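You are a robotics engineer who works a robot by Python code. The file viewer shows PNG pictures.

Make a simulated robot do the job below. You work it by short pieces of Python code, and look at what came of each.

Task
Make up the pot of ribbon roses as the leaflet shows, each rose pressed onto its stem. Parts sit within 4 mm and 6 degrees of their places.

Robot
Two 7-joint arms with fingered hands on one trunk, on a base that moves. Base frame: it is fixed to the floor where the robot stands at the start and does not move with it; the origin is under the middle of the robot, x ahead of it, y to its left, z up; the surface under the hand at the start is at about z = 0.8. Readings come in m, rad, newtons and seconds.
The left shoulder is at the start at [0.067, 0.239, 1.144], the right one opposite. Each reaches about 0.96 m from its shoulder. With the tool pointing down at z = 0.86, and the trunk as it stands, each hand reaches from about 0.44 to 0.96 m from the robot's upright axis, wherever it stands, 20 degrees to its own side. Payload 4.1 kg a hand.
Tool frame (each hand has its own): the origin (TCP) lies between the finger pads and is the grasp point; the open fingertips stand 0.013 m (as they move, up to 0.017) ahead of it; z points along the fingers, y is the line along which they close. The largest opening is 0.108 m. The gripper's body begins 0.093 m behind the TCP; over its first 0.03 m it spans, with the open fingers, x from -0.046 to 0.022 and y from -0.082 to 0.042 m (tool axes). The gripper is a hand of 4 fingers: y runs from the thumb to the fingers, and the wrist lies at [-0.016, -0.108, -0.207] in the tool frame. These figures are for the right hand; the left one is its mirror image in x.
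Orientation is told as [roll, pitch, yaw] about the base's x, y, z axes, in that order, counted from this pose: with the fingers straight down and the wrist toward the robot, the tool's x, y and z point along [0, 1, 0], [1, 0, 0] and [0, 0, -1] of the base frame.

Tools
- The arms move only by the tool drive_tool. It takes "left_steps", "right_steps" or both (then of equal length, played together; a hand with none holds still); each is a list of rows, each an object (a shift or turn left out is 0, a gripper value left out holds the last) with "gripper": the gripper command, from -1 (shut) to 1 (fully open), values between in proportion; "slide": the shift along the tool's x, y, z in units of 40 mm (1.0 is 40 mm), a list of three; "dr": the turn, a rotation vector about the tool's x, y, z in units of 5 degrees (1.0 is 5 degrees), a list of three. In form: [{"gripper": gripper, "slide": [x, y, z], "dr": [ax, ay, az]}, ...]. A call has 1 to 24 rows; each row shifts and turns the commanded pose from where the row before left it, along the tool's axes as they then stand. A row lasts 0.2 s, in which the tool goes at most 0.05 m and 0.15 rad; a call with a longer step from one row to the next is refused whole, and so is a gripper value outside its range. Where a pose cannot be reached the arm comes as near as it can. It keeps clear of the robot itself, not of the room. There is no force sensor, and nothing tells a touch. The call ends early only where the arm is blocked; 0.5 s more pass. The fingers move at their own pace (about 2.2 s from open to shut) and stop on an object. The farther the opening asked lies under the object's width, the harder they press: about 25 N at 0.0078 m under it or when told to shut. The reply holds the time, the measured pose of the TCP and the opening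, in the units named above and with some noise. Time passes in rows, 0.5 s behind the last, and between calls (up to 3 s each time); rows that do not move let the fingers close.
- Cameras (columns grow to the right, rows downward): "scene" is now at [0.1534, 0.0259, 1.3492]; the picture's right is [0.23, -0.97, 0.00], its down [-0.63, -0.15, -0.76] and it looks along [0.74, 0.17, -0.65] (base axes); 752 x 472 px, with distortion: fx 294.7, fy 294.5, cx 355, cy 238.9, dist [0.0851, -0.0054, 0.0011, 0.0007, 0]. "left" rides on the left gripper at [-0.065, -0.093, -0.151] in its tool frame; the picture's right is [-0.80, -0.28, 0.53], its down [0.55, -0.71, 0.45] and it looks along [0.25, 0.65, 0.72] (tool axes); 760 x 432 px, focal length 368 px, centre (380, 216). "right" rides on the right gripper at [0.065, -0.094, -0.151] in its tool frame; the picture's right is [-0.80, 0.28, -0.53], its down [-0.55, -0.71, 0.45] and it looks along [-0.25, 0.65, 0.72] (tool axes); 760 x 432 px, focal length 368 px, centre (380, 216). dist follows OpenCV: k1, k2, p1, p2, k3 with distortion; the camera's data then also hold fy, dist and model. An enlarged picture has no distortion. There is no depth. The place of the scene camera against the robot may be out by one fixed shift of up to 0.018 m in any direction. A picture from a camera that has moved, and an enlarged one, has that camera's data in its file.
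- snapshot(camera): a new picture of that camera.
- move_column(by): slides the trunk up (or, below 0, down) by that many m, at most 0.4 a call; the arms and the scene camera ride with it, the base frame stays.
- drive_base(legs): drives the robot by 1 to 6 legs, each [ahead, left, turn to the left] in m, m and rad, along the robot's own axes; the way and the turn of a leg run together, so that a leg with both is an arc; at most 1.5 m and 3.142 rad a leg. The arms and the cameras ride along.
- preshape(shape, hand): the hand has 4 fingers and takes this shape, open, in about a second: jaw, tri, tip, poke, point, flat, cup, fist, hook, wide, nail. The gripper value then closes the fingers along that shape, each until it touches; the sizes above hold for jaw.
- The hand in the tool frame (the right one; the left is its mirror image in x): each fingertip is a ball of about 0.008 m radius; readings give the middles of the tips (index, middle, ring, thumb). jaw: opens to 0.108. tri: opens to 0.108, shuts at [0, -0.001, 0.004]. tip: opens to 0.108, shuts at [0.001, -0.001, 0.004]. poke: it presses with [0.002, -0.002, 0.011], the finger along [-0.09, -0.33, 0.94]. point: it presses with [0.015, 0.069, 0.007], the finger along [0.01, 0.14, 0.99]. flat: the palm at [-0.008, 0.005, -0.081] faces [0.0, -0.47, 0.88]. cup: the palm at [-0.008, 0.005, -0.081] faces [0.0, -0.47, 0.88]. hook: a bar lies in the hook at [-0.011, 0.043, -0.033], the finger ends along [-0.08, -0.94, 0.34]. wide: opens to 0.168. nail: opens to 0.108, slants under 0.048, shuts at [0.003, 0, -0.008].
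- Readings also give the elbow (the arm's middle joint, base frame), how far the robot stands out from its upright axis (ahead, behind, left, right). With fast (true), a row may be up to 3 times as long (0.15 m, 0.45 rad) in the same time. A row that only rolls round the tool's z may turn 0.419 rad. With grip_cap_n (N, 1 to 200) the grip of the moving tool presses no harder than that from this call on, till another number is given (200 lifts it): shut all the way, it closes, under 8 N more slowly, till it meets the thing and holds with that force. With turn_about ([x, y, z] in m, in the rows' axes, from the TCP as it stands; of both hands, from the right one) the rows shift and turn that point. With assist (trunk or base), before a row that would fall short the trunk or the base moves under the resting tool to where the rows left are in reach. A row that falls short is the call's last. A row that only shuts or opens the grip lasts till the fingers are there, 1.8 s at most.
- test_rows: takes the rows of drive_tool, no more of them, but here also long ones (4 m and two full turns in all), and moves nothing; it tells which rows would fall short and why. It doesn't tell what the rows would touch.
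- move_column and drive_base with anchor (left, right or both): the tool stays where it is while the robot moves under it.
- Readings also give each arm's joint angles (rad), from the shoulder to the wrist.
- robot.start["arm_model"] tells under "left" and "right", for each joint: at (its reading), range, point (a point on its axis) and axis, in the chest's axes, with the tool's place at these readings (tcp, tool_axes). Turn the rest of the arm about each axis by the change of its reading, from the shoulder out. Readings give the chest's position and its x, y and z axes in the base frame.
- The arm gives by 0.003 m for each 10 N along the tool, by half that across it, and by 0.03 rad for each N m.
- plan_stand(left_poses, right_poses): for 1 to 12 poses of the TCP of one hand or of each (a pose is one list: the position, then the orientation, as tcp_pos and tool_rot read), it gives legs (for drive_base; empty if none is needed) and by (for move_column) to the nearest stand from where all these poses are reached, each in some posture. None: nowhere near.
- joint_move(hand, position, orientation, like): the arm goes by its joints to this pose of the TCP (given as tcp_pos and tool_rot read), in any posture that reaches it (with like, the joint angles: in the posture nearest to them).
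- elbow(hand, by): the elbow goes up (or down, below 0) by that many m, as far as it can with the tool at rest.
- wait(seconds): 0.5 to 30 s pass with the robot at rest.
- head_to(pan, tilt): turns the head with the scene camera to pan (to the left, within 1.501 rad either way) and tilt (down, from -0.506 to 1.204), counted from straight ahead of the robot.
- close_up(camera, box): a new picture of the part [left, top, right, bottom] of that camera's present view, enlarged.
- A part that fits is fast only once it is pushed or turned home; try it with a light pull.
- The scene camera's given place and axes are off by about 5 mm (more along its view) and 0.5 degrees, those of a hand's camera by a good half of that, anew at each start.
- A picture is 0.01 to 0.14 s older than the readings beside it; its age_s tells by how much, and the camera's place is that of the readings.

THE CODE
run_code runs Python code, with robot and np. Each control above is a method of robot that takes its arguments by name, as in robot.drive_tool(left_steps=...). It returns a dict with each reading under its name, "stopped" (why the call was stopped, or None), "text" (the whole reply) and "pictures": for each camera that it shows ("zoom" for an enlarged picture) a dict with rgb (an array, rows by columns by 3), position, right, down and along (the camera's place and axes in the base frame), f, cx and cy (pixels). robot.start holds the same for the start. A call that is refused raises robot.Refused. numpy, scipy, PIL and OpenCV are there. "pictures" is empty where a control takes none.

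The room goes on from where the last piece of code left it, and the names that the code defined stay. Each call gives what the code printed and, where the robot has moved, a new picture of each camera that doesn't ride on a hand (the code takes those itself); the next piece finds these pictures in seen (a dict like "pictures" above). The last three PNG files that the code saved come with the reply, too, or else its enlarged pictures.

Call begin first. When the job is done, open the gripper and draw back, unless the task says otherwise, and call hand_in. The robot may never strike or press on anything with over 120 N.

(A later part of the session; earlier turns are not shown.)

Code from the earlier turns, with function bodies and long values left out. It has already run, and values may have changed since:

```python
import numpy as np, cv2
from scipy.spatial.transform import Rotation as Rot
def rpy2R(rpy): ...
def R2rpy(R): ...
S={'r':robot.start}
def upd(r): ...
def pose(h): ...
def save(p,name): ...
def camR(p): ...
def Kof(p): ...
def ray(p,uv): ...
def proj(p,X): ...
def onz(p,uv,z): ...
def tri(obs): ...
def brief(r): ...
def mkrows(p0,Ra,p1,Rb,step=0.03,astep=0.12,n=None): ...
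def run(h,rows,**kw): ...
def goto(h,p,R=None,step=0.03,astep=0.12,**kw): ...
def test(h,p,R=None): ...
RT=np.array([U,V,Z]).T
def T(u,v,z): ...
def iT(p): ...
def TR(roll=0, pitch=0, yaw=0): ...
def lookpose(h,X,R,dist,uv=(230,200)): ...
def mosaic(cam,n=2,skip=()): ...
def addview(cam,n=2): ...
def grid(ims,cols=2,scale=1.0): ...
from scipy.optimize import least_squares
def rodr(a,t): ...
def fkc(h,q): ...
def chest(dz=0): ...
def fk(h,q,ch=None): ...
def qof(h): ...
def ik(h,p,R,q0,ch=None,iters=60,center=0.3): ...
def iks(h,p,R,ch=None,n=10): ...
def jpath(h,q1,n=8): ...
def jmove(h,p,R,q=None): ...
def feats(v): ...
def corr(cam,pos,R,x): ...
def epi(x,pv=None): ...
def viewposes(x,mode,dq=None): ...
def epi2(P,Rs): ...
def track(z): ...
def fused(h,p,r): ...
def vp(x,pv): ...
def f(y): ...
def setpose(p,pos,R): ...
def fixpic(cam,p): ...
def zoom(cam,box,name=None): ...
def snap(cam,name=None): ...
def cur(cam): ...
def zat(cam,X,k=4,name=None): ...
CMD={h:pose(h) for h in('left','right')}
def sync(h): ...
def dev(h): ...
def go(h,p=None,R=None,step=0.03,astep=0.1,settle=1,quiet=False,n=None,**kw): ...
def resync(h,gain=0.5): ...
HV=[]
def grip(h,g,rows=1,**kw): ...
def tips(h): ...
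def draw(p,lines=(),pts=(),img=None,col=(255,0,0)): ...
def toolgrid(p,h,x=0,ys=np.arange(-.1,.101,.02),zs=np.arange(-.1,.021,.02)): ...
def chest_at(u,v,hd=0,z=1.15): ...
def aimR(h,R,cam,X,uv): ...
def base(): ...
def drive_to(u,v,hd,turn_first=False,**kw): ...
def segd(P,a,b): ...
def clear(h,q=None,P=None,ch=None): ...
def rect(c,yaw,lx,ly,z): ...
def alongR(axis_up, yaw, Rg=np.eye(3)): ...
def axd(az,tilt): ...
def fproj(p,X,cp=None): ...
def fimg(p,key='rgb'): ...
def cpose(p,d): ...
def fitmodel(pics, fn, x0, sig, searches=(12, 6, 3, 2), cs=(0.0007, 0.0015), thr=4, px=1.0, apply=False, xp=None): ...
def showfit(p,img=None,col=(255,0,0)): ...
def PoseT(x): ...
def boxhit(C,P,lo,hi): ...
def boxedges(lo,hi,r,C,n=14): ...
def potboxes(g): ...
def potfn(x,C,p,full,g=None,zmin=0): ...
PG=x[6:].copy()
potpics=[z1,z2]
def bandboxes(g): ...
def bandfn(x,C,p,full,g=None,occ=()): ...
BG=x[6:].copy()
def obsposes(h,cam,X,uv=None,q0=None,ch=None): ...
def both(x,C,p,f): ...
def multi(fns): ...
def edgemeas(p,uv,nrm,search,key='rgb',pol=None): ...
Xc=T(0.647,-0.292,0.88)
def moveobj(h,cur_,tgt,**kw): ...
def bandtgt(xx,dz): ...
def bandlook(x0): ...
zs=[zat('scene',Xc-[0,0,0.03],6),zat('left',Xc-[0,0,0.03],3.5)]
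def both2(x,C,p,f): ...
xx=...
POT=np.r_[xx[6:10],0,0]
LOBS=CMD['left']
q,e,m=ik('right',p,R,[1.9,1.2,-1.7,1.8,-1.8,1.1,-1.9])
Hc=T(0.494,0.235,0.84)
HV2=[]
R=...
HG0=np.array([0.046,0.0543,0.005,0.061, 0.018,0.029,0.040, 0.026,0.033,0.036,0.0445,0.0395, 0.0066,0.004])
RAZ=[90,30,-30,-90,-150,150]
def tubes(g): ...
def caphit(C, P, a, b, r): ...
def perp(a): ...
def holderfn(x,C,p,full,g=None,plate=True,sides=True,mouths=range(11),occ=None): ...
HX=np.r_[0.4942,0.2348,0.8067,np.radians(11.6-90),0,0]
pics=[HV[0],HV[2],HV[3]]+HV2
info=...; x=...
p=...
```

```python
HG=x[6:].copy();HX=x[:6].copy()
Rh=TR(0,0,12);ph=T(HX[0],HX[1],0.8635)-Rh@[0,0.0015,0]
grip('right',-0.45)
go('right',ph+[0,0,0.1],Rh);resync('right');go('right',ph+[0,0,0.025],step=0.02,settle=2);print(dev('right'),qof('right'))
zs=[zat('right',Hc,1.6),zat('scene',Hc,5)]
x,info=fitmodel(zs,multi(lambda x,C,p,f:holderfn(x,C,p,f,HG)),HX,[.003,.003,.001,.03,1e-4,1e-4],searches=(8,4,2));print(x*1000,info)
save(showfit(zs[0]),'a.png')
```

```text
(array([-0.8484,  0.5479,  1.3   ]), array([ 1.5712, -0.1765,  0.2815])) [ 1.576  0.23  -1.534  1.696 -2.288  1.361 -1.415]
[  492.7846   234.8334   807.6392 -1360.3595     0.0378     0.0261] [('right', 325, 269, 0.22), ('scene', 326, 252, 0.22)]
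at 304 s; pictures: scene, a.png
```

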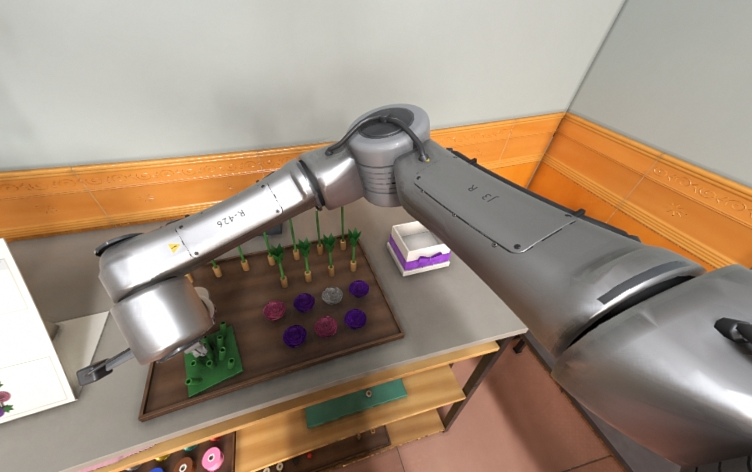

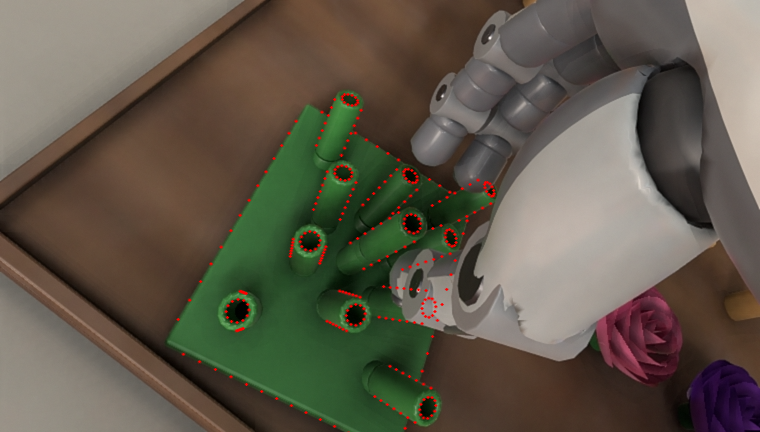

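```python
go('right',ph-[0,0,0.0005],step=0.008)
r=grip('right',-1,rows=3,grip_cap_n=20);print(brief(r),tips('right'),dev('right'))
a=zat('right',Hc,1.6)
r=go('right',ph+[0,0,0.04],step=0.008,settle=2);print(brief(r),tips('right'),dev('right'))
b=zat('right',Hc+[0,0,0.04],1.6);save(grid([a['rgb'],b['rgb']],1),'a.png')
```

```text
l: [0.3845 0.5944 1.2788] [-0.003  0.179  0.383] op 0.0111 | r: [0.4334 0.3323 0.8625] [-0.001 -0.001  0.42 ] op 0.0015 | t 306.8 stopped None [[  9.3   4.2   4.4]
 [-10.    9.1   4.4]
 [-26.9  -6.8 -65.8]
 [  0.8  -7.9   3.1]] (array([ 0.8703, -0.0229, -0.5   ]), array([-0.385 , -0.5931,  0.28  ]))
l: [0.3845 0.5943 1.2788] [-0.003  0.179  0.383] op 0.0111 | r: [0.433  0.3321 0.9029] [0.001 0.001 0.42 ] op 0.0 | t 308.9 stopped None [[  8.9   2.4   3.9]
 [-10.    1.9   1.3]
 [-27.2  -4.1 -71.4]
 [  2.5   1.9  -1.4]] (array([ 0.4374, -0.1352, -0.6   ]), array([1.1545, 1.7796, 0.28  ]))
at 309 s; pictures: scene, a.png
```

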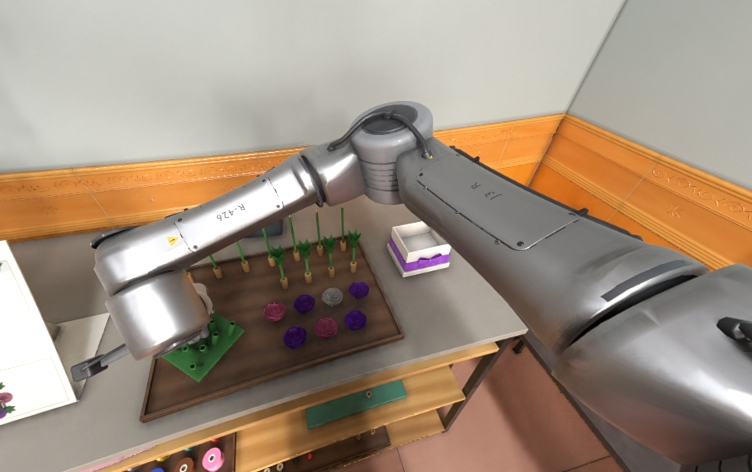

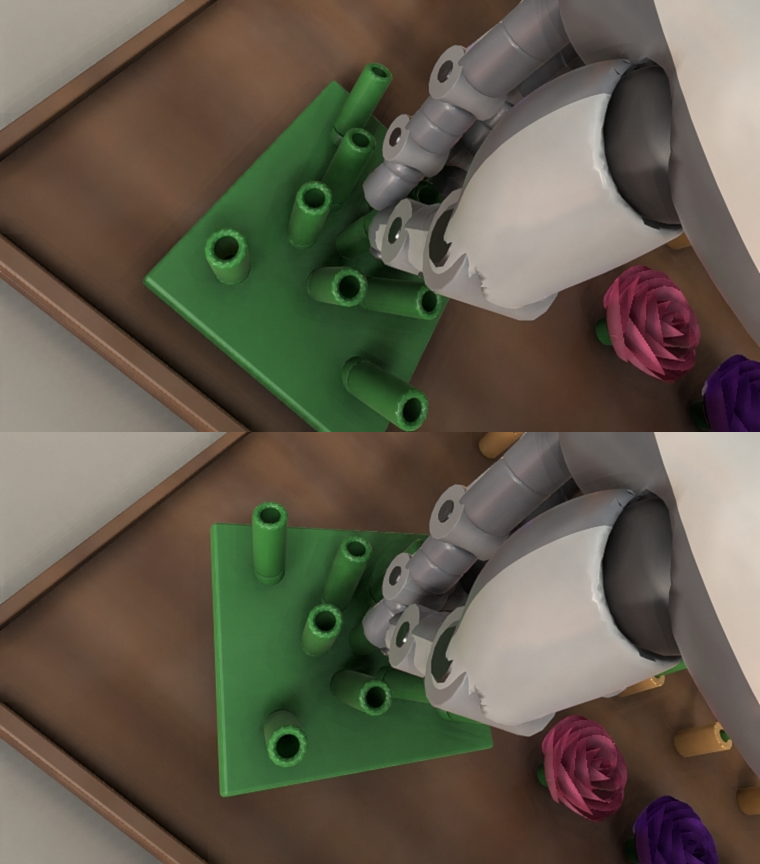

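```python
z2=zat('scene',Hc,5,'a.png');z3=zat('left',Hc,4,'b.png');z1=snap('right','c.png')
for uv in[(211,523-432),(221,795-432),(491,745-432)]: print(iT(onz(b,uv,0.8125)))
```

```text
[0.5285 0.3176 0.8125]
[0.4461 0.2394 0.8125]
[0.5403 0.145  0.8125]
at 309 s; pictures: a.png, b.png, c.png
```

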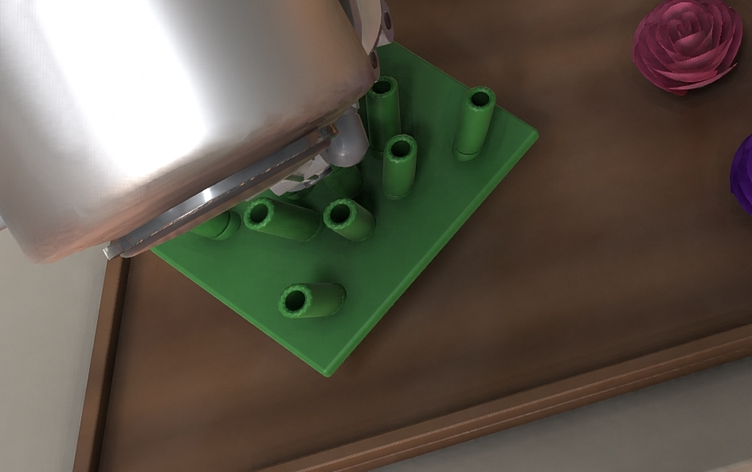

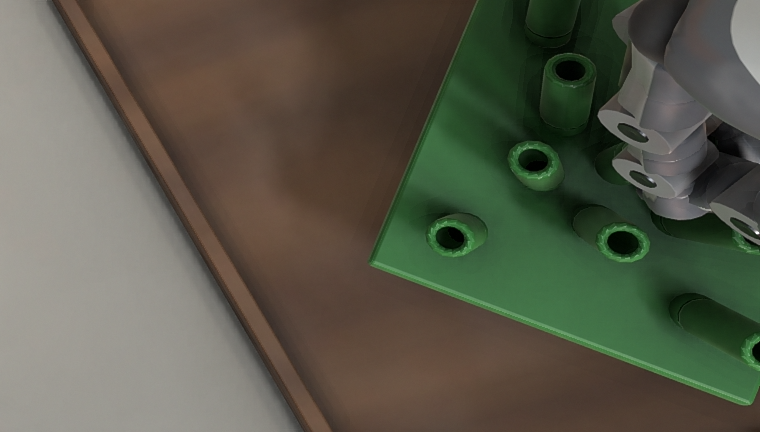

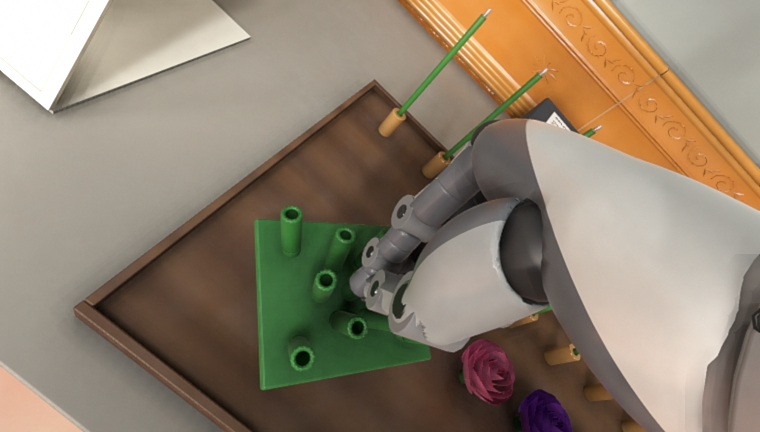

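```python
def fitpts(obs,x0,free=6):
    def r(x):
        o,R=PoseT(x);return np.concatenate([fproj(p,[o+R@np.array(L)])[0]-uv for p,L,uv in obs])
    s=least_squares(r,x0);return s.x,np.abs(s.fun).max()
a_,b_,t_=HG[:3]
obs=[(z1,(a_,b_,t_),(256,220)),(z1,(-a_,b_,t_),(261,388)),(z1,(-a_,-b_,t_),(431,358)),(z2,(-a_,b_,t_),(328,372)),(z2,(-a_,-b_,t_),(539,132)),(z3,(a_,b_,t_),(371,262)),(z3,(-a_,b_,t_),(750,400))]
x,e=fitpts(obs,np.r_[0.5,0.23,0.84,np.radians(45),0,0]);print(x*1000,e)
zs=[z1,z2,z3]
x,info=fitmodel(zs,multi(lambda x,C,p,f:holderfn(x,C,p,f,HG)),x,[.003,.003,.003,.03,.05,.05],searches=(8,4,2));print(x*1000,info)
o,R=PoseT(x);t,Rt=pose('right');Bs,Ms,A=tubes(HG)
print('centre mouth in tool',Rt.T@(o+R@Ms[0]-t)*1000,'axis',Rt.T@R@A[0]);print(tips('right'))
save(showfit(z1),'a.png')
```

```text
[510.1685 238.6097 848.433  789.9869 -29.6631 -89.8888] 3.445450901409231
[508.9235 238.5128 850.7895 778.878  -39.9188 -70.2355] [('right', 323, 210, 0.3), ('scene', 327, 202, 0.24), ('left', 335, 160, 0.26)]
centre mouth in tool [ 0.2618 11.9294 -6.5714] axis [-0.0033 -0.0816 -0.9967]
[[  8.9   2.4   3.9]
 [-10.    1.9   1.3]
 [-27.2  -4.1 -71.4]
 [  2.5   1.9  -1.4]]
at 309 s; pictures: a.png
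```

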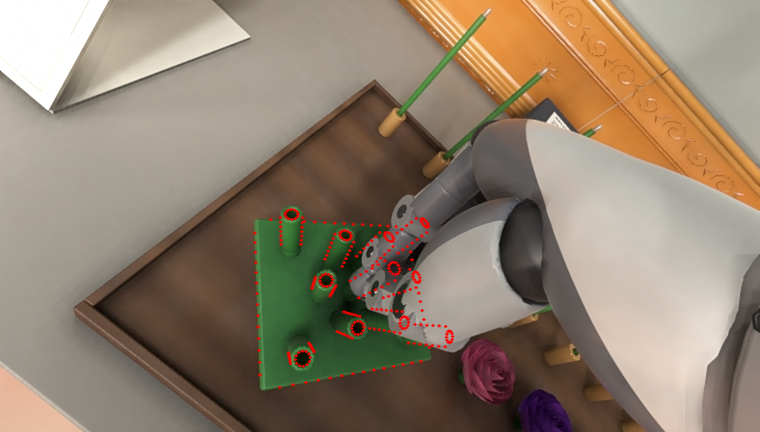

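```python
tg=np.r_[0.52,0.235,x[2],x[3],0,0];moveobj('right',PoseT(x),PoseT(tg),step=0.005,astep=0.03,settle=0)
go('right',CMD['right'][0]-[0,0,x[2]-0.8075],step=0.006,settle=2);print(dev('right'))
for g in(-0.85,-0.7,-0.55):
    r=grip('right',g,rows=2);print(r['right_opening'],tips('right').tolist())
a=snap('right')
go('right',CMD['right'][0]+[0,0,0.025],step=0.005,settle=2)
b=snap('right');save(grid([a['rgb'],b['rgb']],1),'a.png')
```

```text
(array([-0.5037,  0.2167,  1.5841]), array([ 5.4032, -7.1896,  2.5655]))
0.0103 [[10.4, 14.9, 5.0], [-9.6, 14.5, 5.4], [-27.400000000000002, -7.8, -59.7], [0.0, -12.0, 3.2]]
0.016 [[8.5, 15.8, 4.1000000000000005], [-8.6, 15.8, 4.2], [-27.400000000000002, -7.8, -59.7], [0.9, -15.6, 3.8]]
0.0274 [[8.8, 21.1, 4.1000000000000005], [-9.6, 21.6, 3.9], [-27.400000000000002, -7.8, -59.7], [-1.2, -19.8, 3.2]]
at 318 s; pictures: scene, a.png
```

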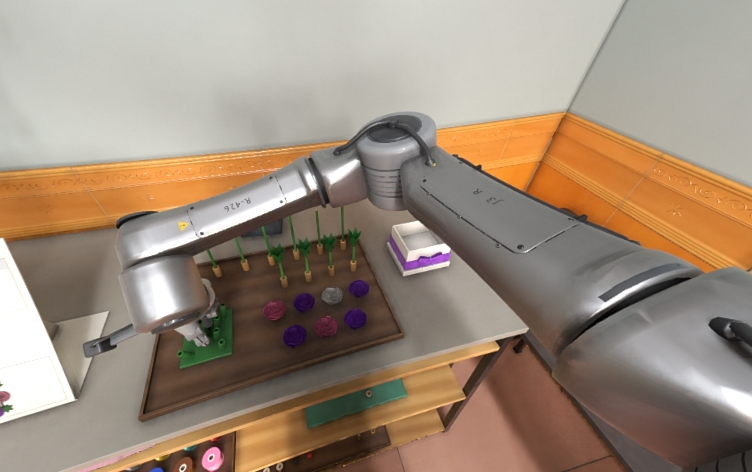

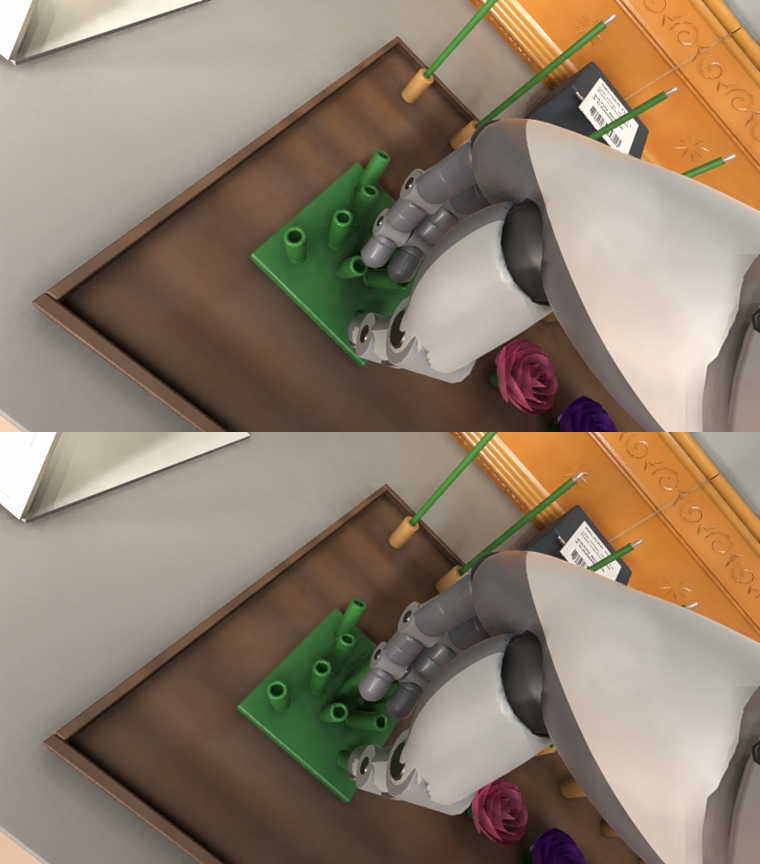

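```python
go('right',CMD['right'][0]+[0,0,0.04],TR(0,0,12),step=0.02)
upd(robot.preshape(shape='tip',hand='right'));grip('right',-0.45)
z1=snap('right');z2=zat('scene',Hc,5);z3=zat('left',Hc,3)
cs_=[iT(onz(b,uv,0.813)) for uv in[(336,608-432),(238,707-432),(348,800-432)]];print(cs_,np.linalg.norm(cs_[0]-cs_[1]),np.linalg.norm(cs_[2]-cs_[1]))
c=(cs_[0]+cs_[2])/2;d=cs_[0]-cs_[1];yw=np.arctan2(d[1],d[0])
if np.linalg.norm(d)>np.linalg.norm(cs_[2]-cs_[1]): yw-=np.pi/2
x,info=fitmodel([z1,z2,z3],multi(lambda x,C,p,f:holderfn(x,C,p,f,HG,sides=False)),np.r_[c[:2],0.8075,yw,0,0],[.003,.003,.001,.03,1e-4,1e-4],searches=(12,8,4,2));print(x*1000,info)
save(showfit(z1),'a.png');save(showfit(z3),'b.png')
```

```text
[array([0.5996, 0.2927, 0.813 ]), array([0.4905, 0.2913, 0.813 ]), array([0.4921, 0.2001, 0.813 ])] 0.10907819935456793 0.09115198132730257
[  546.0784   245.5476   807.3987 -1562.7138     0.0081     0.0027] [('right', 179, 165, 0.18), ('scene', 178, 136, 0.21), ('left', 183, 155, 0.28)]
at 322 s; pictures: scene, a.png, b.png
```

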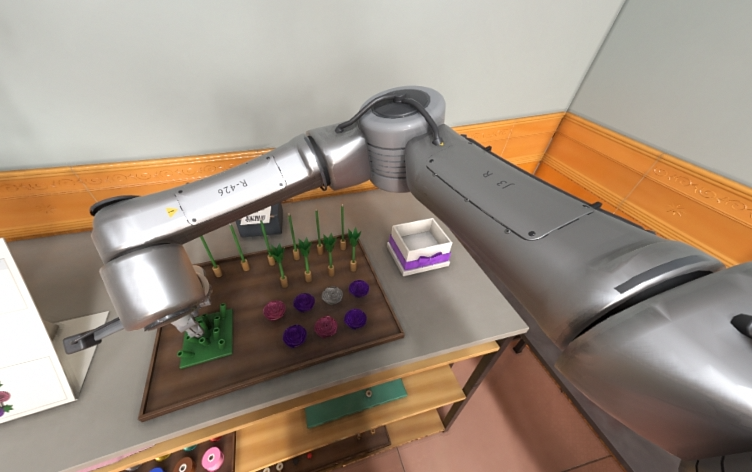

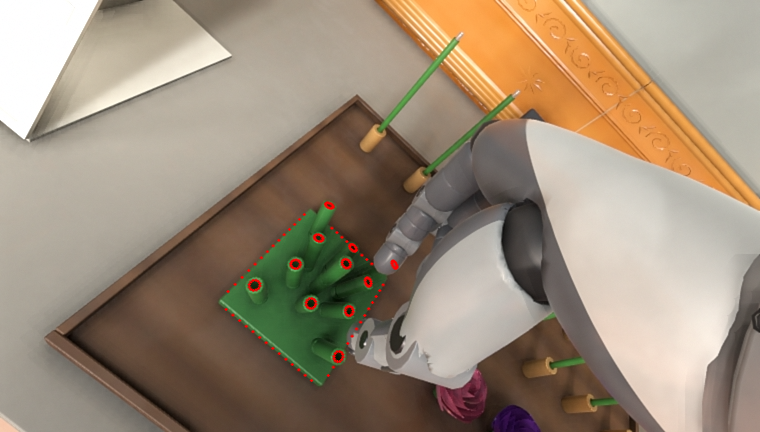

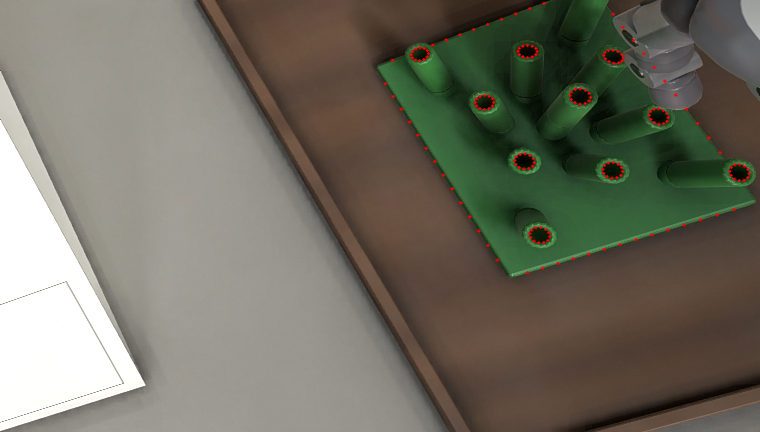

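```python
HX=x[:6].copy();Hc=T(HX[0],HX[1],0.84)
Rh=TR(0,0,5);ph=T(HX[0],HX[1],0.8625)-Rh@[0.001,-0.001,0]
go('right',ph+[0,0,0.04],Rh,step=0.02);print(dev('right'));resync('right')
go('right',ph,step=0.01,settle=2);print(dev('right'))
a=zat('right',ph,3)
r=grip('right',-1,rows=6,grip_cap_n=7);print(brief(r),tips('right'),dev('right'))
b=zat('right',ph,3);c=zat('left',ph,6);save(grid([a['rgb'],b['rgb'],c['rgb']],1),'a.png')
```

```text
(array([ 0.3655, -1.4331,  0.1   ]), array([-2.4299,  4.8058,  0.7385]))
(array([ 0.0481,  1.3952, -1.2   ]), array([-1.0396,  0.4106,  0.3683]))
l: [0.3845 0.5943 1.2788] [-0.003  0.179  0.383] op 0.0111 | r: [0.4842 0.3546 0.8616] [-0.002  0.003  0.298] op 0.0074 | t 327.3 stopped None [[  1.3  13.4   4.5]
 [ -9.5  -3.2 -58.3]
 [-27.2  -7.3 -66.3]
 [  1.2 -10.7   2.6]] (array([ 0.3207,  1.2349, -0.9   ]), array([-1.0396,  0.4106,  0.3683]))
at 327 s; pictures: scene, a.png
```

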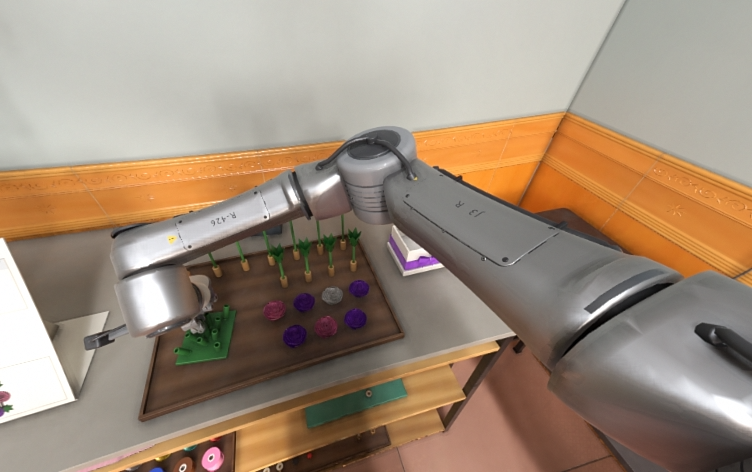

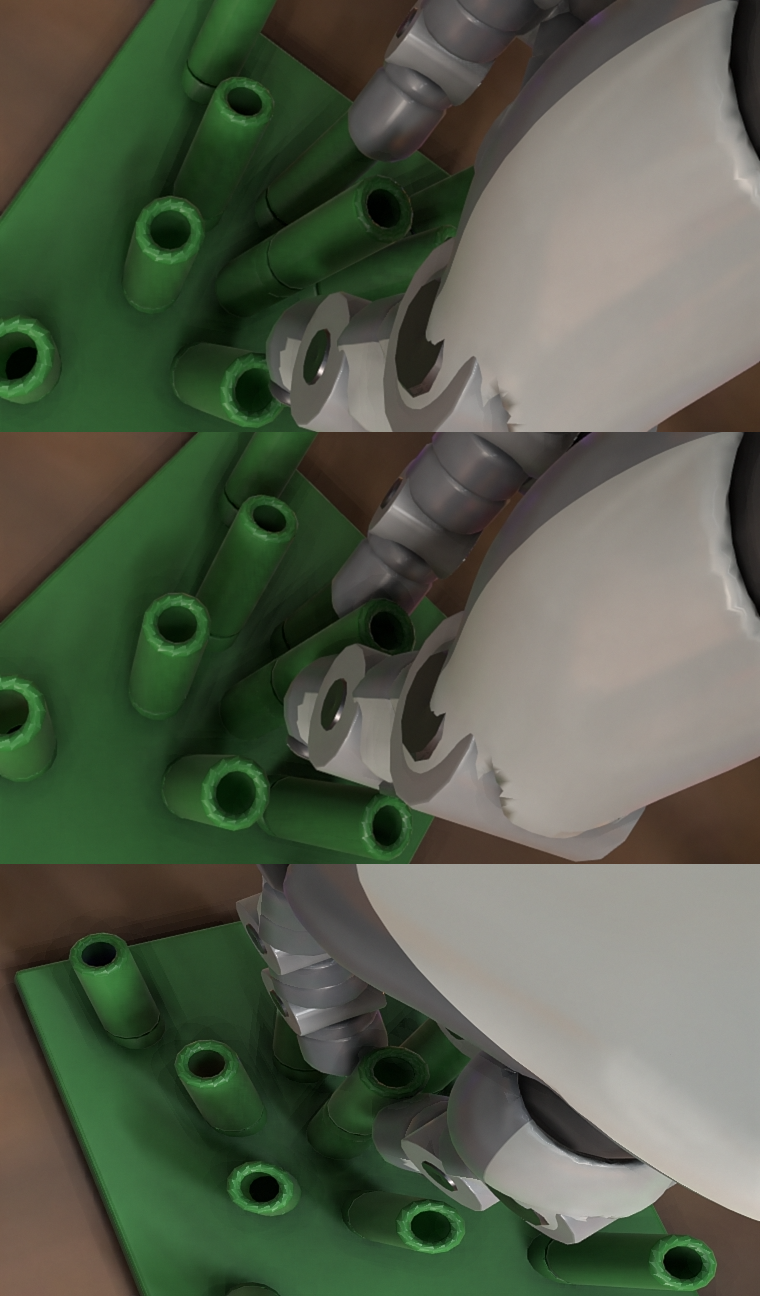

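```python
def holdfit(x0,zs,searches=(10,5,2),sig=(.003,.003,.003,.05,.05,.05)):
    x,info=fitmodel(zs,multi(lambda x,C,p,f:holderfn(x,C,p,f,HG,sides=False)),x0,sig,searches=searches)
    o,R=PoseT(x);t,Rt=pose('right');Bs,Ms,A=tubes(HG)
    print(x*1000,info,'\n mouth in tool',(Rt.T@(o+R@Ms[0]-t)*1000).round(1),'axis',Rt.T@R@A[0]);return x
r=go('right',ph+[0,0,0.015],step=0.005,settle=2);print(brief(r),tips('right'))
zs=[snap('right'),zat('scene',Hc,5),zat('left',Hc,3)]
x=holdfit(HX+[0.001,0,0.015,np.radians(-8),0,0],zs,(16,8,4,2))
save(showfit(zs[0]),'a.png')
upd(robot.wait(seconds=3))
zs=[snap('right'),zat('scene',Hc,5),zat('left',Hc,3)]
x=holdfit(x,zs);save(showfit(zs[2]),'b.png')
```

```text
l: [0.3845 0.5943 1.2788] [-0.003  0.179  0.383] op 0.0111 | r: [0.484  0.3528 0.877 ] [-0.002  0.003  0.298] op 0.0087 | t 329.0 stopped None [[  2.2  12.8   3.8]
 [ -8.2  -2.2 -63.2]
 [-27.1  -3.8 -70.1]
 [  0.9 -10.6   2.5]]
[  546.7703   246.9564   821.9913 -1815.5469   -38.9133    16.1164] [('right', 180, 135, 0.19), ('scene', 177, 143, 0.19), ('left', 183, 114, 0.35)] 
 mouth in tool [ 1.2  1.9 -3.8] axis [-0.0299  0.0285 -0.9991]
[  546.2404   246.1637   822.1509 -1837.7063   -43.6773    -1.0754] [('right', 179, 133, 0.18), ('scene', 177, 147, 0.17), ('left', 183, 112, 0.32)] 
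 mouth in tool [ 1.2  1.9 -4.1] axis [-0.0162  0.0383 -0.9991]
at 332 s; pictures: scene, a.png, b.png
```

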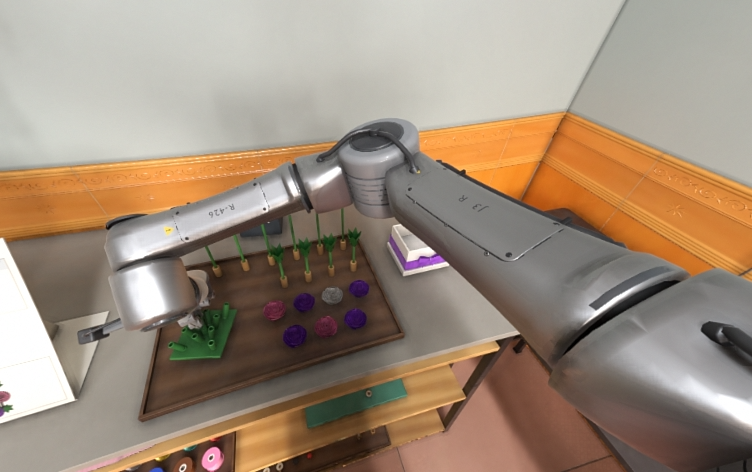

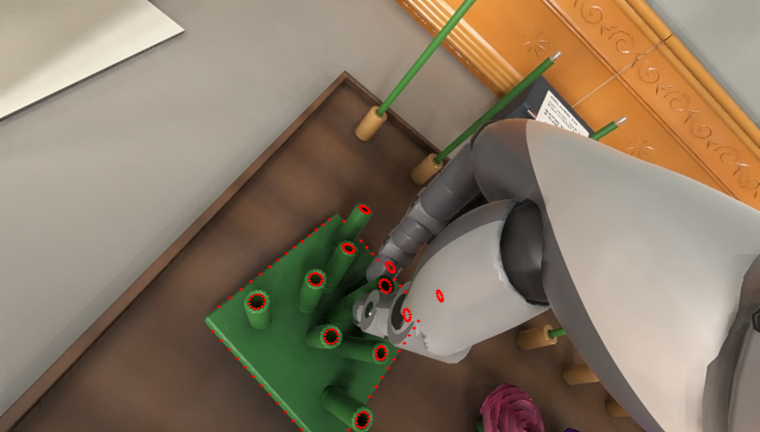

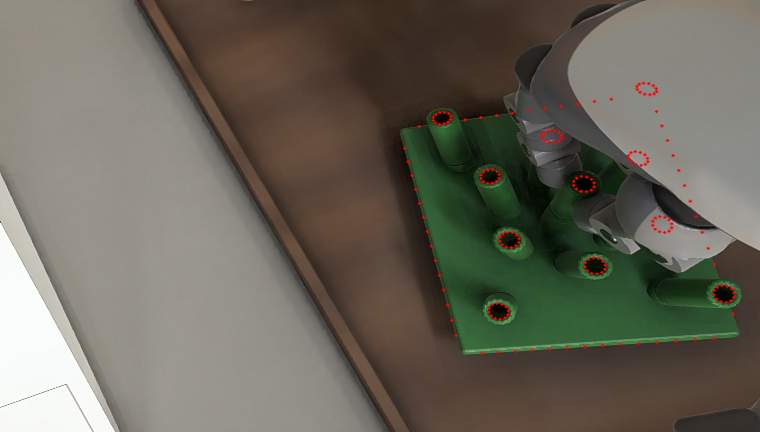

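```python
for k in range(2):
    upd(robot.wait(seconds=5));print(tips('right')[[0,3]].tolist(),S['r']['right_opening'])
    zs=[snap('right'),zat('left',Hc,3)]
    x=holdfit(x,zs)
save(zs[1],'a.png')
```

```text
[[1.4, 11.6, 3.8], [0.9, -10.6, 2.5]] 0.0097
[  546.1103   246.1121   822.0649 -1838.2342   -43.661     -1.8178] [('right', 179, 133, 0.18), ('left', 183, 112, 0.31)] 
 mouth in tool [ 1.2  1.8 -4. ] axis [-0.0155  0.0386 -0.9991]
[[1.4, 11.6, 3.8], [0.9, -10.6, 2.5]] 0.0097
[  546.0846   246.1183   822.0794 -1838.489    -43.9826    -1.8315] [('right', 179, 133, 0.17), ('left', 183, 112, 0.32)] 
 mouth in tool [ 1.2  1.8 -4. ] axis [-0.0156  0.0389 -0.9991]
at 342 s; pictures: scene, a.png
```

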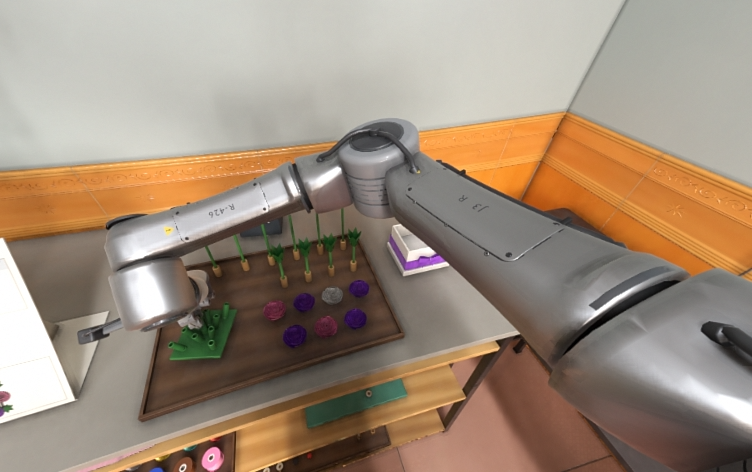

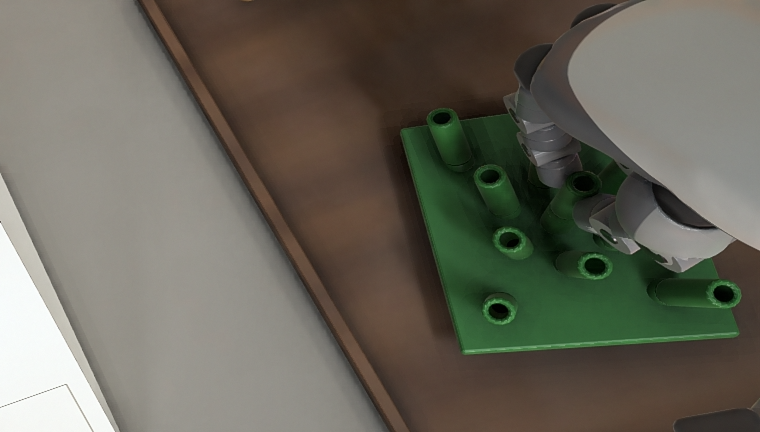

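```python
def inhand(h,oR):
    p,Rt=CMD[h];return Rt.T@(oR[0]-p),Rt.T@oR[1]
def objnow(h,ih):
    p,Rt=CMD[h];return p+Rt@ih[0],Rt@ih[1]
def placeobj(h,ih,oR,**kw):
    Rt=oR[1]@ih[1].T;return go(h,oR[0]-Rt@ih[0],Rt,**kw)
def toX(oR):
    e=Rot.from_matrix(RT.T@oR[1]).as_euler('ZXY');return np.r_[iT(oR[0]),e]
IH=inhand('right',PoseT(x))
go('right',ph+[0,0,0.17],step=0.015,settle=0)
placeobj('right',IH,PoseT([0.52,-0.05,0.98,np.radians(-140),0,0]),step=0.02,astep=0.05,settle=0)
placeobj('right',IH,PoseT([POT[0],POT[1],0.98,-np.pi+0.005,0,0]),step=0.02,astep=0.05,settle=0)
placeobj('right',IH,PoseT([POT[0],POT[1],0.905,-np.pi+0.005,0,0]),step=0.015);print(qof('right'),S['r']['right_opening'],dev('right'))
save(snap('right'),'a.png')
print(test('left',LOBS[0]+[0,0.06,0.05],LOBS[1]))
```

```text
[ 1.428  1.107 -1.492  1.59  -2.079  1.639 -1.126] 0.0098 (array([-0.6473, -1.0592, -0.8277]), array([-2.4833, -3.7013, -0.6345]))
every row is in reach
left fingertips at the last pose, as now bent (base frame): [[0.582, 0.2, 1.1], [0.568, 0.208, 1.093], [0.556, 0.22, 1.086], [0.561, 0.2, 1.119]]
at 353 s; pictures: scene, a.png
```

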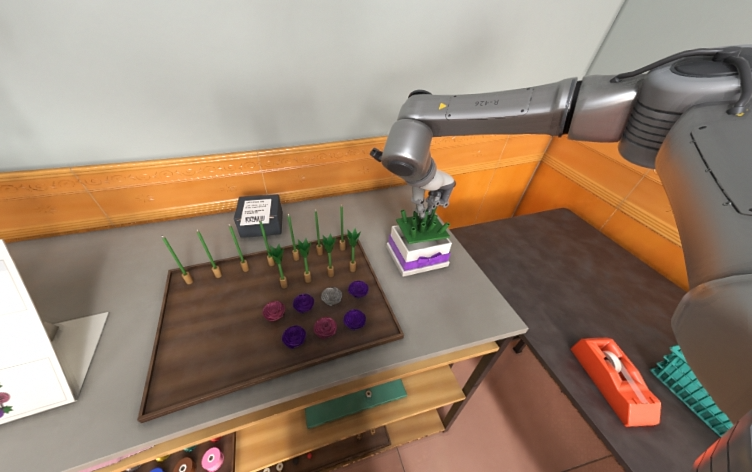

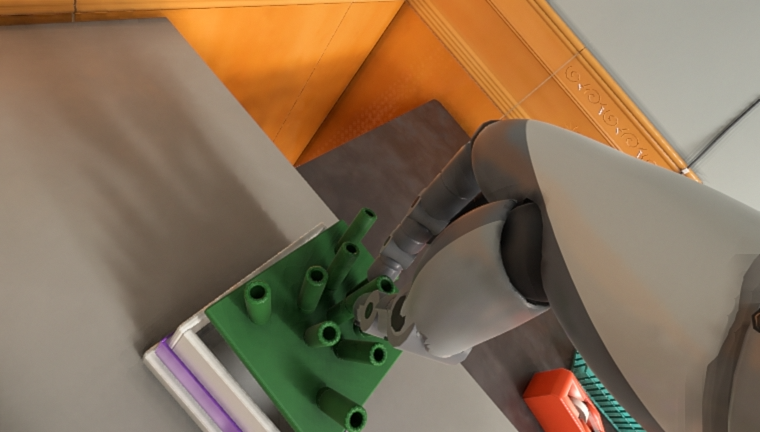

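```python
go('left',LOBS[0]+[0,0.03,0.1],LOBS[1]);go('left',LOBS[0],settle=3)
def potonly(xp,C,p,f):
    a=list(potfn(np.r_[xp[:4],0,0],C,p,f,PG))
    if f:
        o,R=PoseT(np.r_[xp[:4],0,0]);Cl=R.T@(C-o);Pl=(a[0]+a[2]*0.001-o)@R
        a[3]=a[3]&~boxhit(Cl,Pl,np.array([-BG[0]-.001,-BG[1]-.001,PG[6]]),np.array([BG[0]+.001,BG[1]+.001,PG[6]+0.034]))
    return a
def potocc(xp):
    o,R=PoseT(np.r_[xp[:4],0,0])
    def occ(C,P):
        Cl=R.T@(C-o);Pl=(P-o)@R;m=np.zeros(len(P),bool)
        for l,h in potboxes(PG)[:4]: m|=boxhit(Cl,Pl,l-0.001,h+0.001)
        return m
    return occ
def hp(x,C,p,f):
    a=potonly(x[6:10],C,p,f)
    if f:
        o,R=PoseT(x[:6]);a[3]=a[3]&~boxhit(R.T@(C-o),(a[0]+a[2]*0.001-o)@R,np.array([-HG[0],-HG[1],0])-0.001,np.array([HG[0],HG[1],HG[2]])+0.001)
    return holderfn(x[:6],C,p,f,HG,sides=False,occ=potocc(x[6:10]))+[a]
def hplook(x0,searches=(8,4,2)):
    Xc=T(POT[0],POT[1],0.885)
    zs=[zat('scene',Xc,5),zat('left',Xc,3),snap('right')]
    xx,info=fitmodel(zs,multi(hp),x0,[.005,.005,.005,.05,.1,.1,.005,.005,.001,.03],searches=searches);print(xx*1000,info)
    print('rel',(xx[:6]-np.r_[xx[6],xx[7],xx[8]+PG[3],xx[9]-np.pi,0,0])*1000)
    for z,n in zip(zs[:2],'ab'): save(showfit(z),n+'.png')
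    return xx
xx=hplook(np.r_[toX(objnow('right',IH))-[0,0,0,0,0,0],POT[:4]] if toX(objnow('right',IH))[3]<0 else np.r_[toX(objnow('right',IH))-[0,0,0,2*np.pi,0,0],POT[:4]],(16,10,5,2))
```

```text
[  645.0068  -291.6243   903.9081 -3197.631     -8.4295   -11.9801   646.8428  -291.5894   800.1628     4.8749] [('scene', 256, 234, 0.18), ('left', 250, 233, 0.23), ('right', 251, 174, 0.39)]
rel [ -1.836   -0.0349  19.8542 -60.9132  -8.4295 -11.9801]
at 360 s; pictures: scene, a.png, b.png
```

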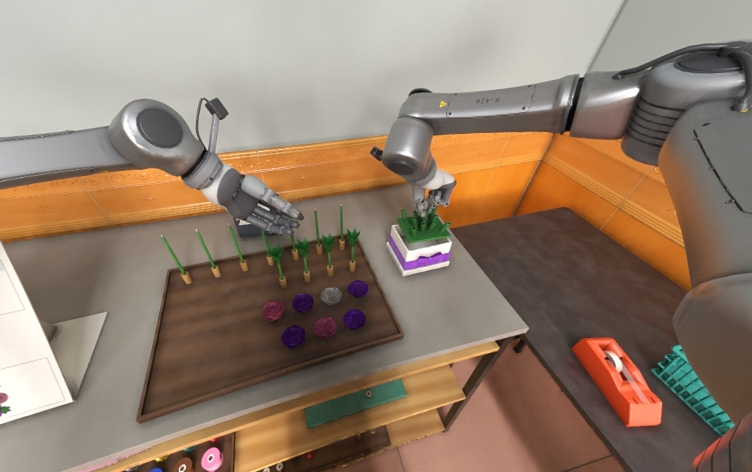

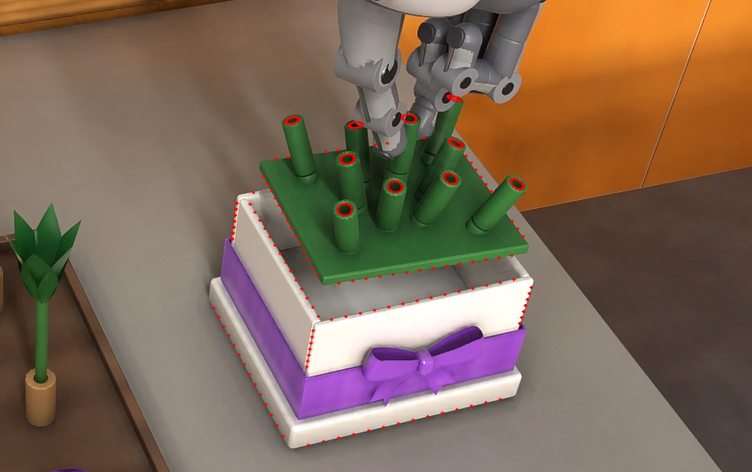

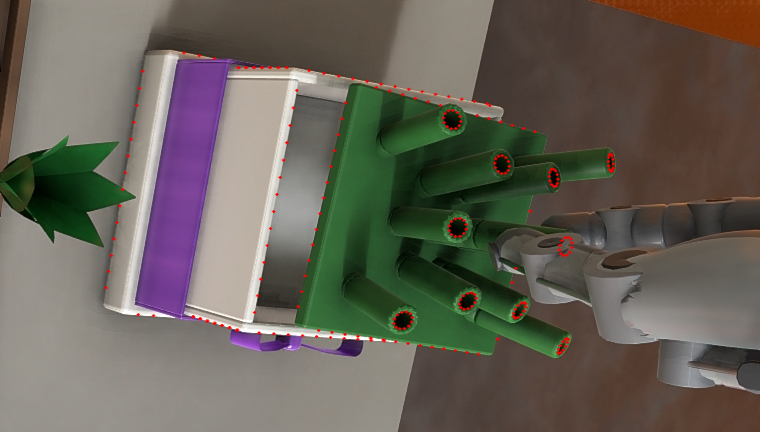

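```python
def htgt(xx,dz): return np.r_[xx[6],xx[7],xx[8]+PG[3]+dz,xx[9]-np.pi,0,0]
tg=htgt(xx,0.003);moveobj('right',PoseT(xx),PoseT(tg),step=0.005,astep=0.015,settle=3)
xx=hplook(np.r_[tg,xx[6:]])
```

```text
[  648.0194  -288.8397   887.5329 -3141.3223   -12.6142    15.0231   647.6207  -290.9052   800.4821     4.5685] [('scene', 241, 218, 0.15), ('left', 255, 236, 0.3), ('right', 248, 173, 0.28)]
rel [  0.3987   2.0655   3.1597  -4.2982 -12.6142  15.0231]
at 362 s; pictures: scene, a.png, b.png
```

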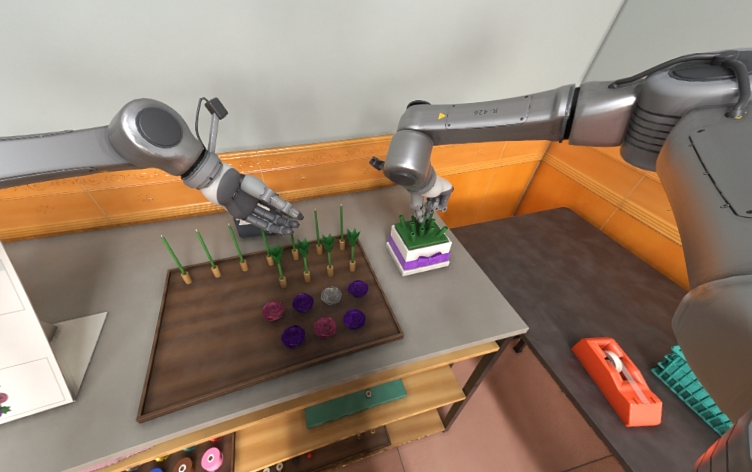

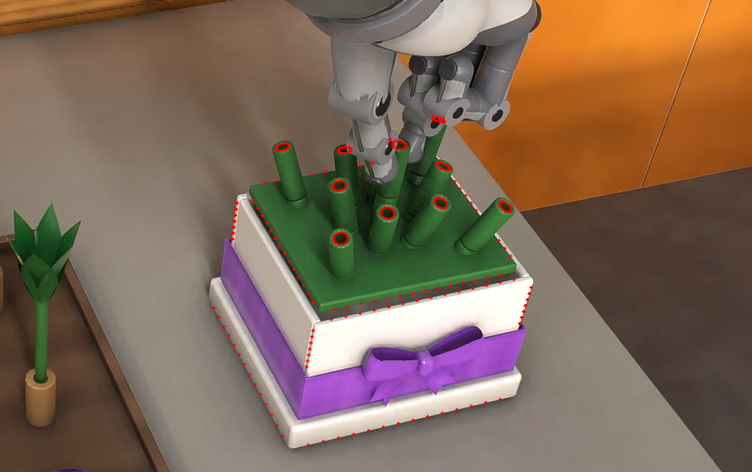

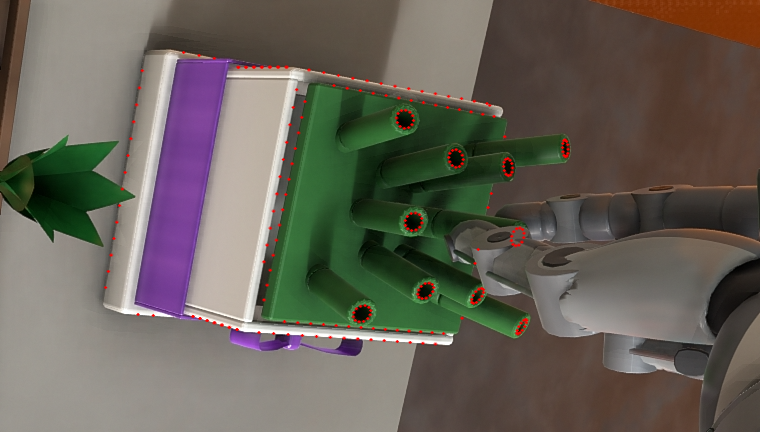

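```python
upd(robot.wait(seconds=2));xx=hplook(xx)
d=htgt(xx,0.003)[:3]-xx[:3];go('right',CMD['right'][0]+T(*d),step=0.001,settle=5)
xx=hplook(np.r_[xx[:3]+d,xx[3:]])
```

```text
[  647.5649  -288.4932   887.6889 -3141.7034   -13.6508    11.1992   647.6217  -291.3141   800.7243     4.514 ] [('scene', 241, 220, 0.14), ('left', 249, 228, 0.24), ('right', 253, 175, 0.28)]
rel [ -0.0567   2.8209   3.0734  -4.6247 -13.6508  11.1992]
[  647.6441  -292.207    887.7587 -3142.0751   -11.4418     8.251    647.3647  -291.6953   800.4554     3.9786] [('scene', 255, 234, 0.15), ('left', 258, 236, 0.22), ('right', 262, 186, 0.26)]
rel [  0.2794  -0.5116   3.4121  -4.461  -11.4418   8.251 ]
at 366 s; pictures: scene, a.png, b.png
```

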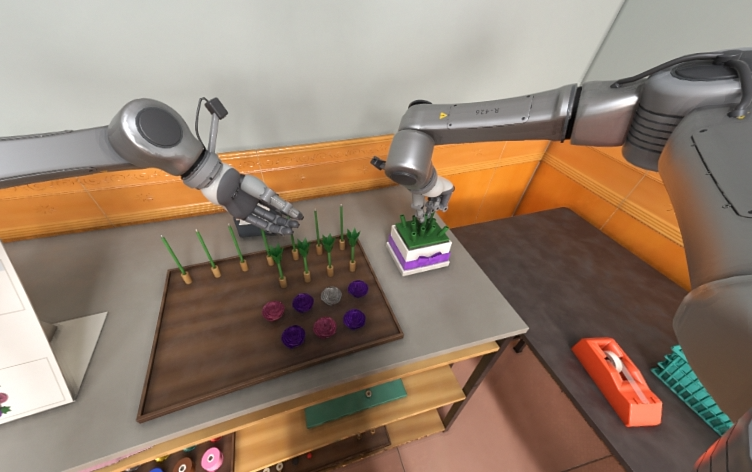

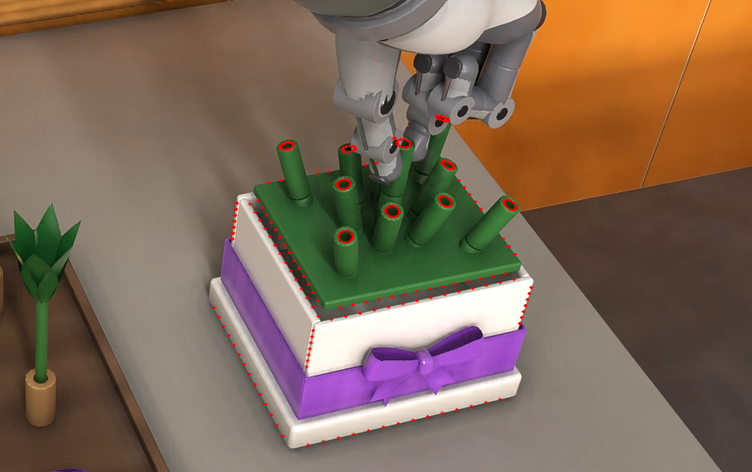

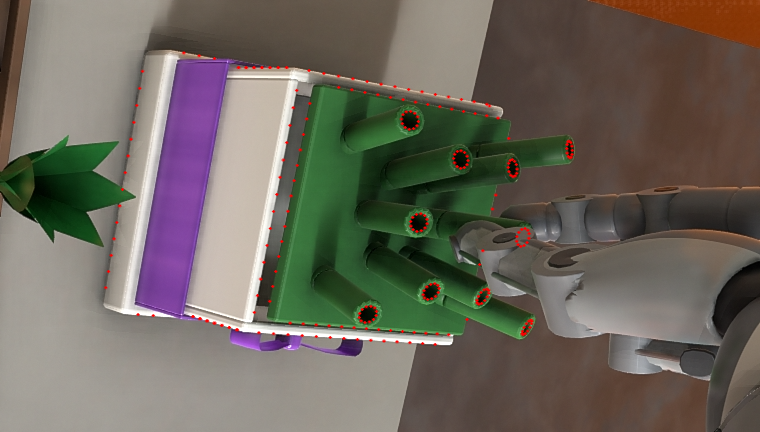

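```python
print('floor',iT(tri([(potpics[0],(468,212)),(potpics[1],(455,179))])[0]))
go('right',CMD['right'][0]+T(-0.0002,0.0003,-0.015),step=0.002,settle=3);print(dev('right'))
xx=hplook(xx-np.r_[0,0,0.015,np.zeros(7)])
```

```text
floor [ 0.6964 -0.348   0.8382]
(array([-1.5108,  0.2747, -0.4924]), array([ 6.445 , -4.8223, -3.9077]))
[  647.5271  -292.2104   873.2305 -3143.778    -12.8142    15.1325   647.0763  -291.6815   800.7701     4.2028] [('scene', 232, 202, 0.14), ('left', 244, 209, 0.3), ('right', 247, 175, 0.23)]
rel [  0.4508  -0.5289 -11.4307  -6.3882 -12.8142  15.1325]
at 368 s; pictures: scene, a.png, b.png
```

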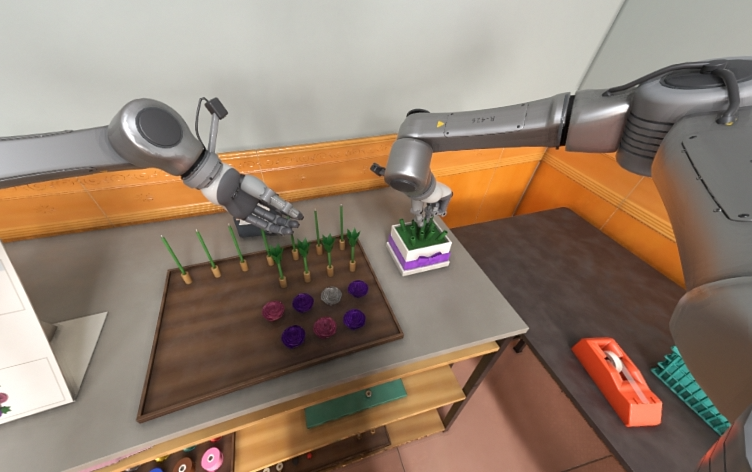

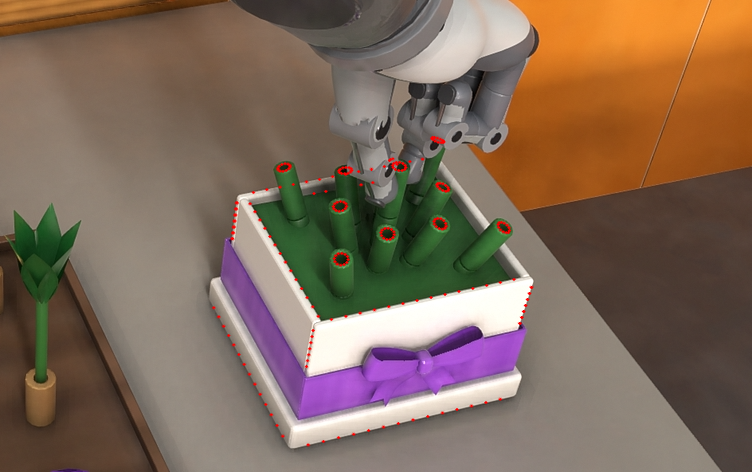

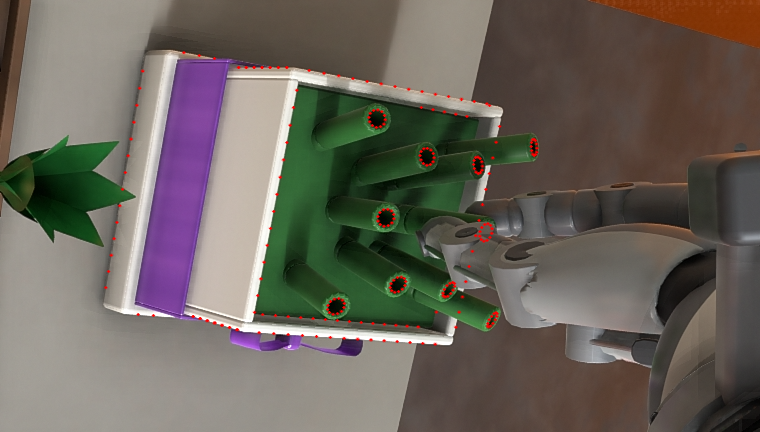

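```python
go('right',CMD['right'][0]-[0,0,0.030],step=0.004,settle=1);print(dev('right'))
for k in range(3):
    go('right',CMD['right'][0]-[0,0,0.003],step=0.0015,settle=2);print(CMD['right'][0][2],dev('right'))
xx[2]=0.838;xx[4:6]=0;xx=hplook(xx)
go('right',CMD['right'][0]+[0,0,0.009],step=0.002,settle=2);print(dev('right'))
xx=hplook(xx+np.r_[0,0,0.004,np.zeros(7)],(12,6,3,2))
```

```text
(array([-1.1132,  0.7012, -0.5924]), array([ 6.445 , -4.8223, -3.9077]))
0.8954924421104341 (array([-1.7352,  1.1405, -1.8924]), array([ 6.445 , -4.8223, -3.9077]))
0.8924924421104341 (array([-1.7   ,  0.8263,  1.0076]), array([ 4.6207, -5.6332, -2.9007]))
dev right [-2.9  0.5  2.2] [ 5. -7. -3.]
0.8894924421104341 (array([-2.9009,  0.4687,  2.2076]), array([ 5.4341, -7.4575, -2.7988]))
[  646.0511  -292.2865   839.9318 -3147.9528     2.4601    -0.084    646.5817  -291.7754   800.5442     3.3607] [('scene', 233, 197, 0.14), ('left', 230, 203, 0.21), ('right', 244, 166, 0.21)]
rel [ -0.5306  -0.5111 -44.5035  -9.7209   2.4601  -0.084 ]
(array([-1.9661,  1.4965,  0.6076]), array([ 5.5314, -5.2289, -3.9042]))
[  647.0728  -291.6761   843.4834 -3156.0151     2.4319    26.4562   647.3096  -291.4188   800.9503     3.8057] [('scene', 236, 195, 0.14), ('left', 240, 207, 0.25), ('right', 248, 168, 0.29)]
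rel [ -0.2368  -0.2572 -41.3581 -18.2282   2.4319  26.4562]
at 375 s; pictures: scene, a.png, b.png
```

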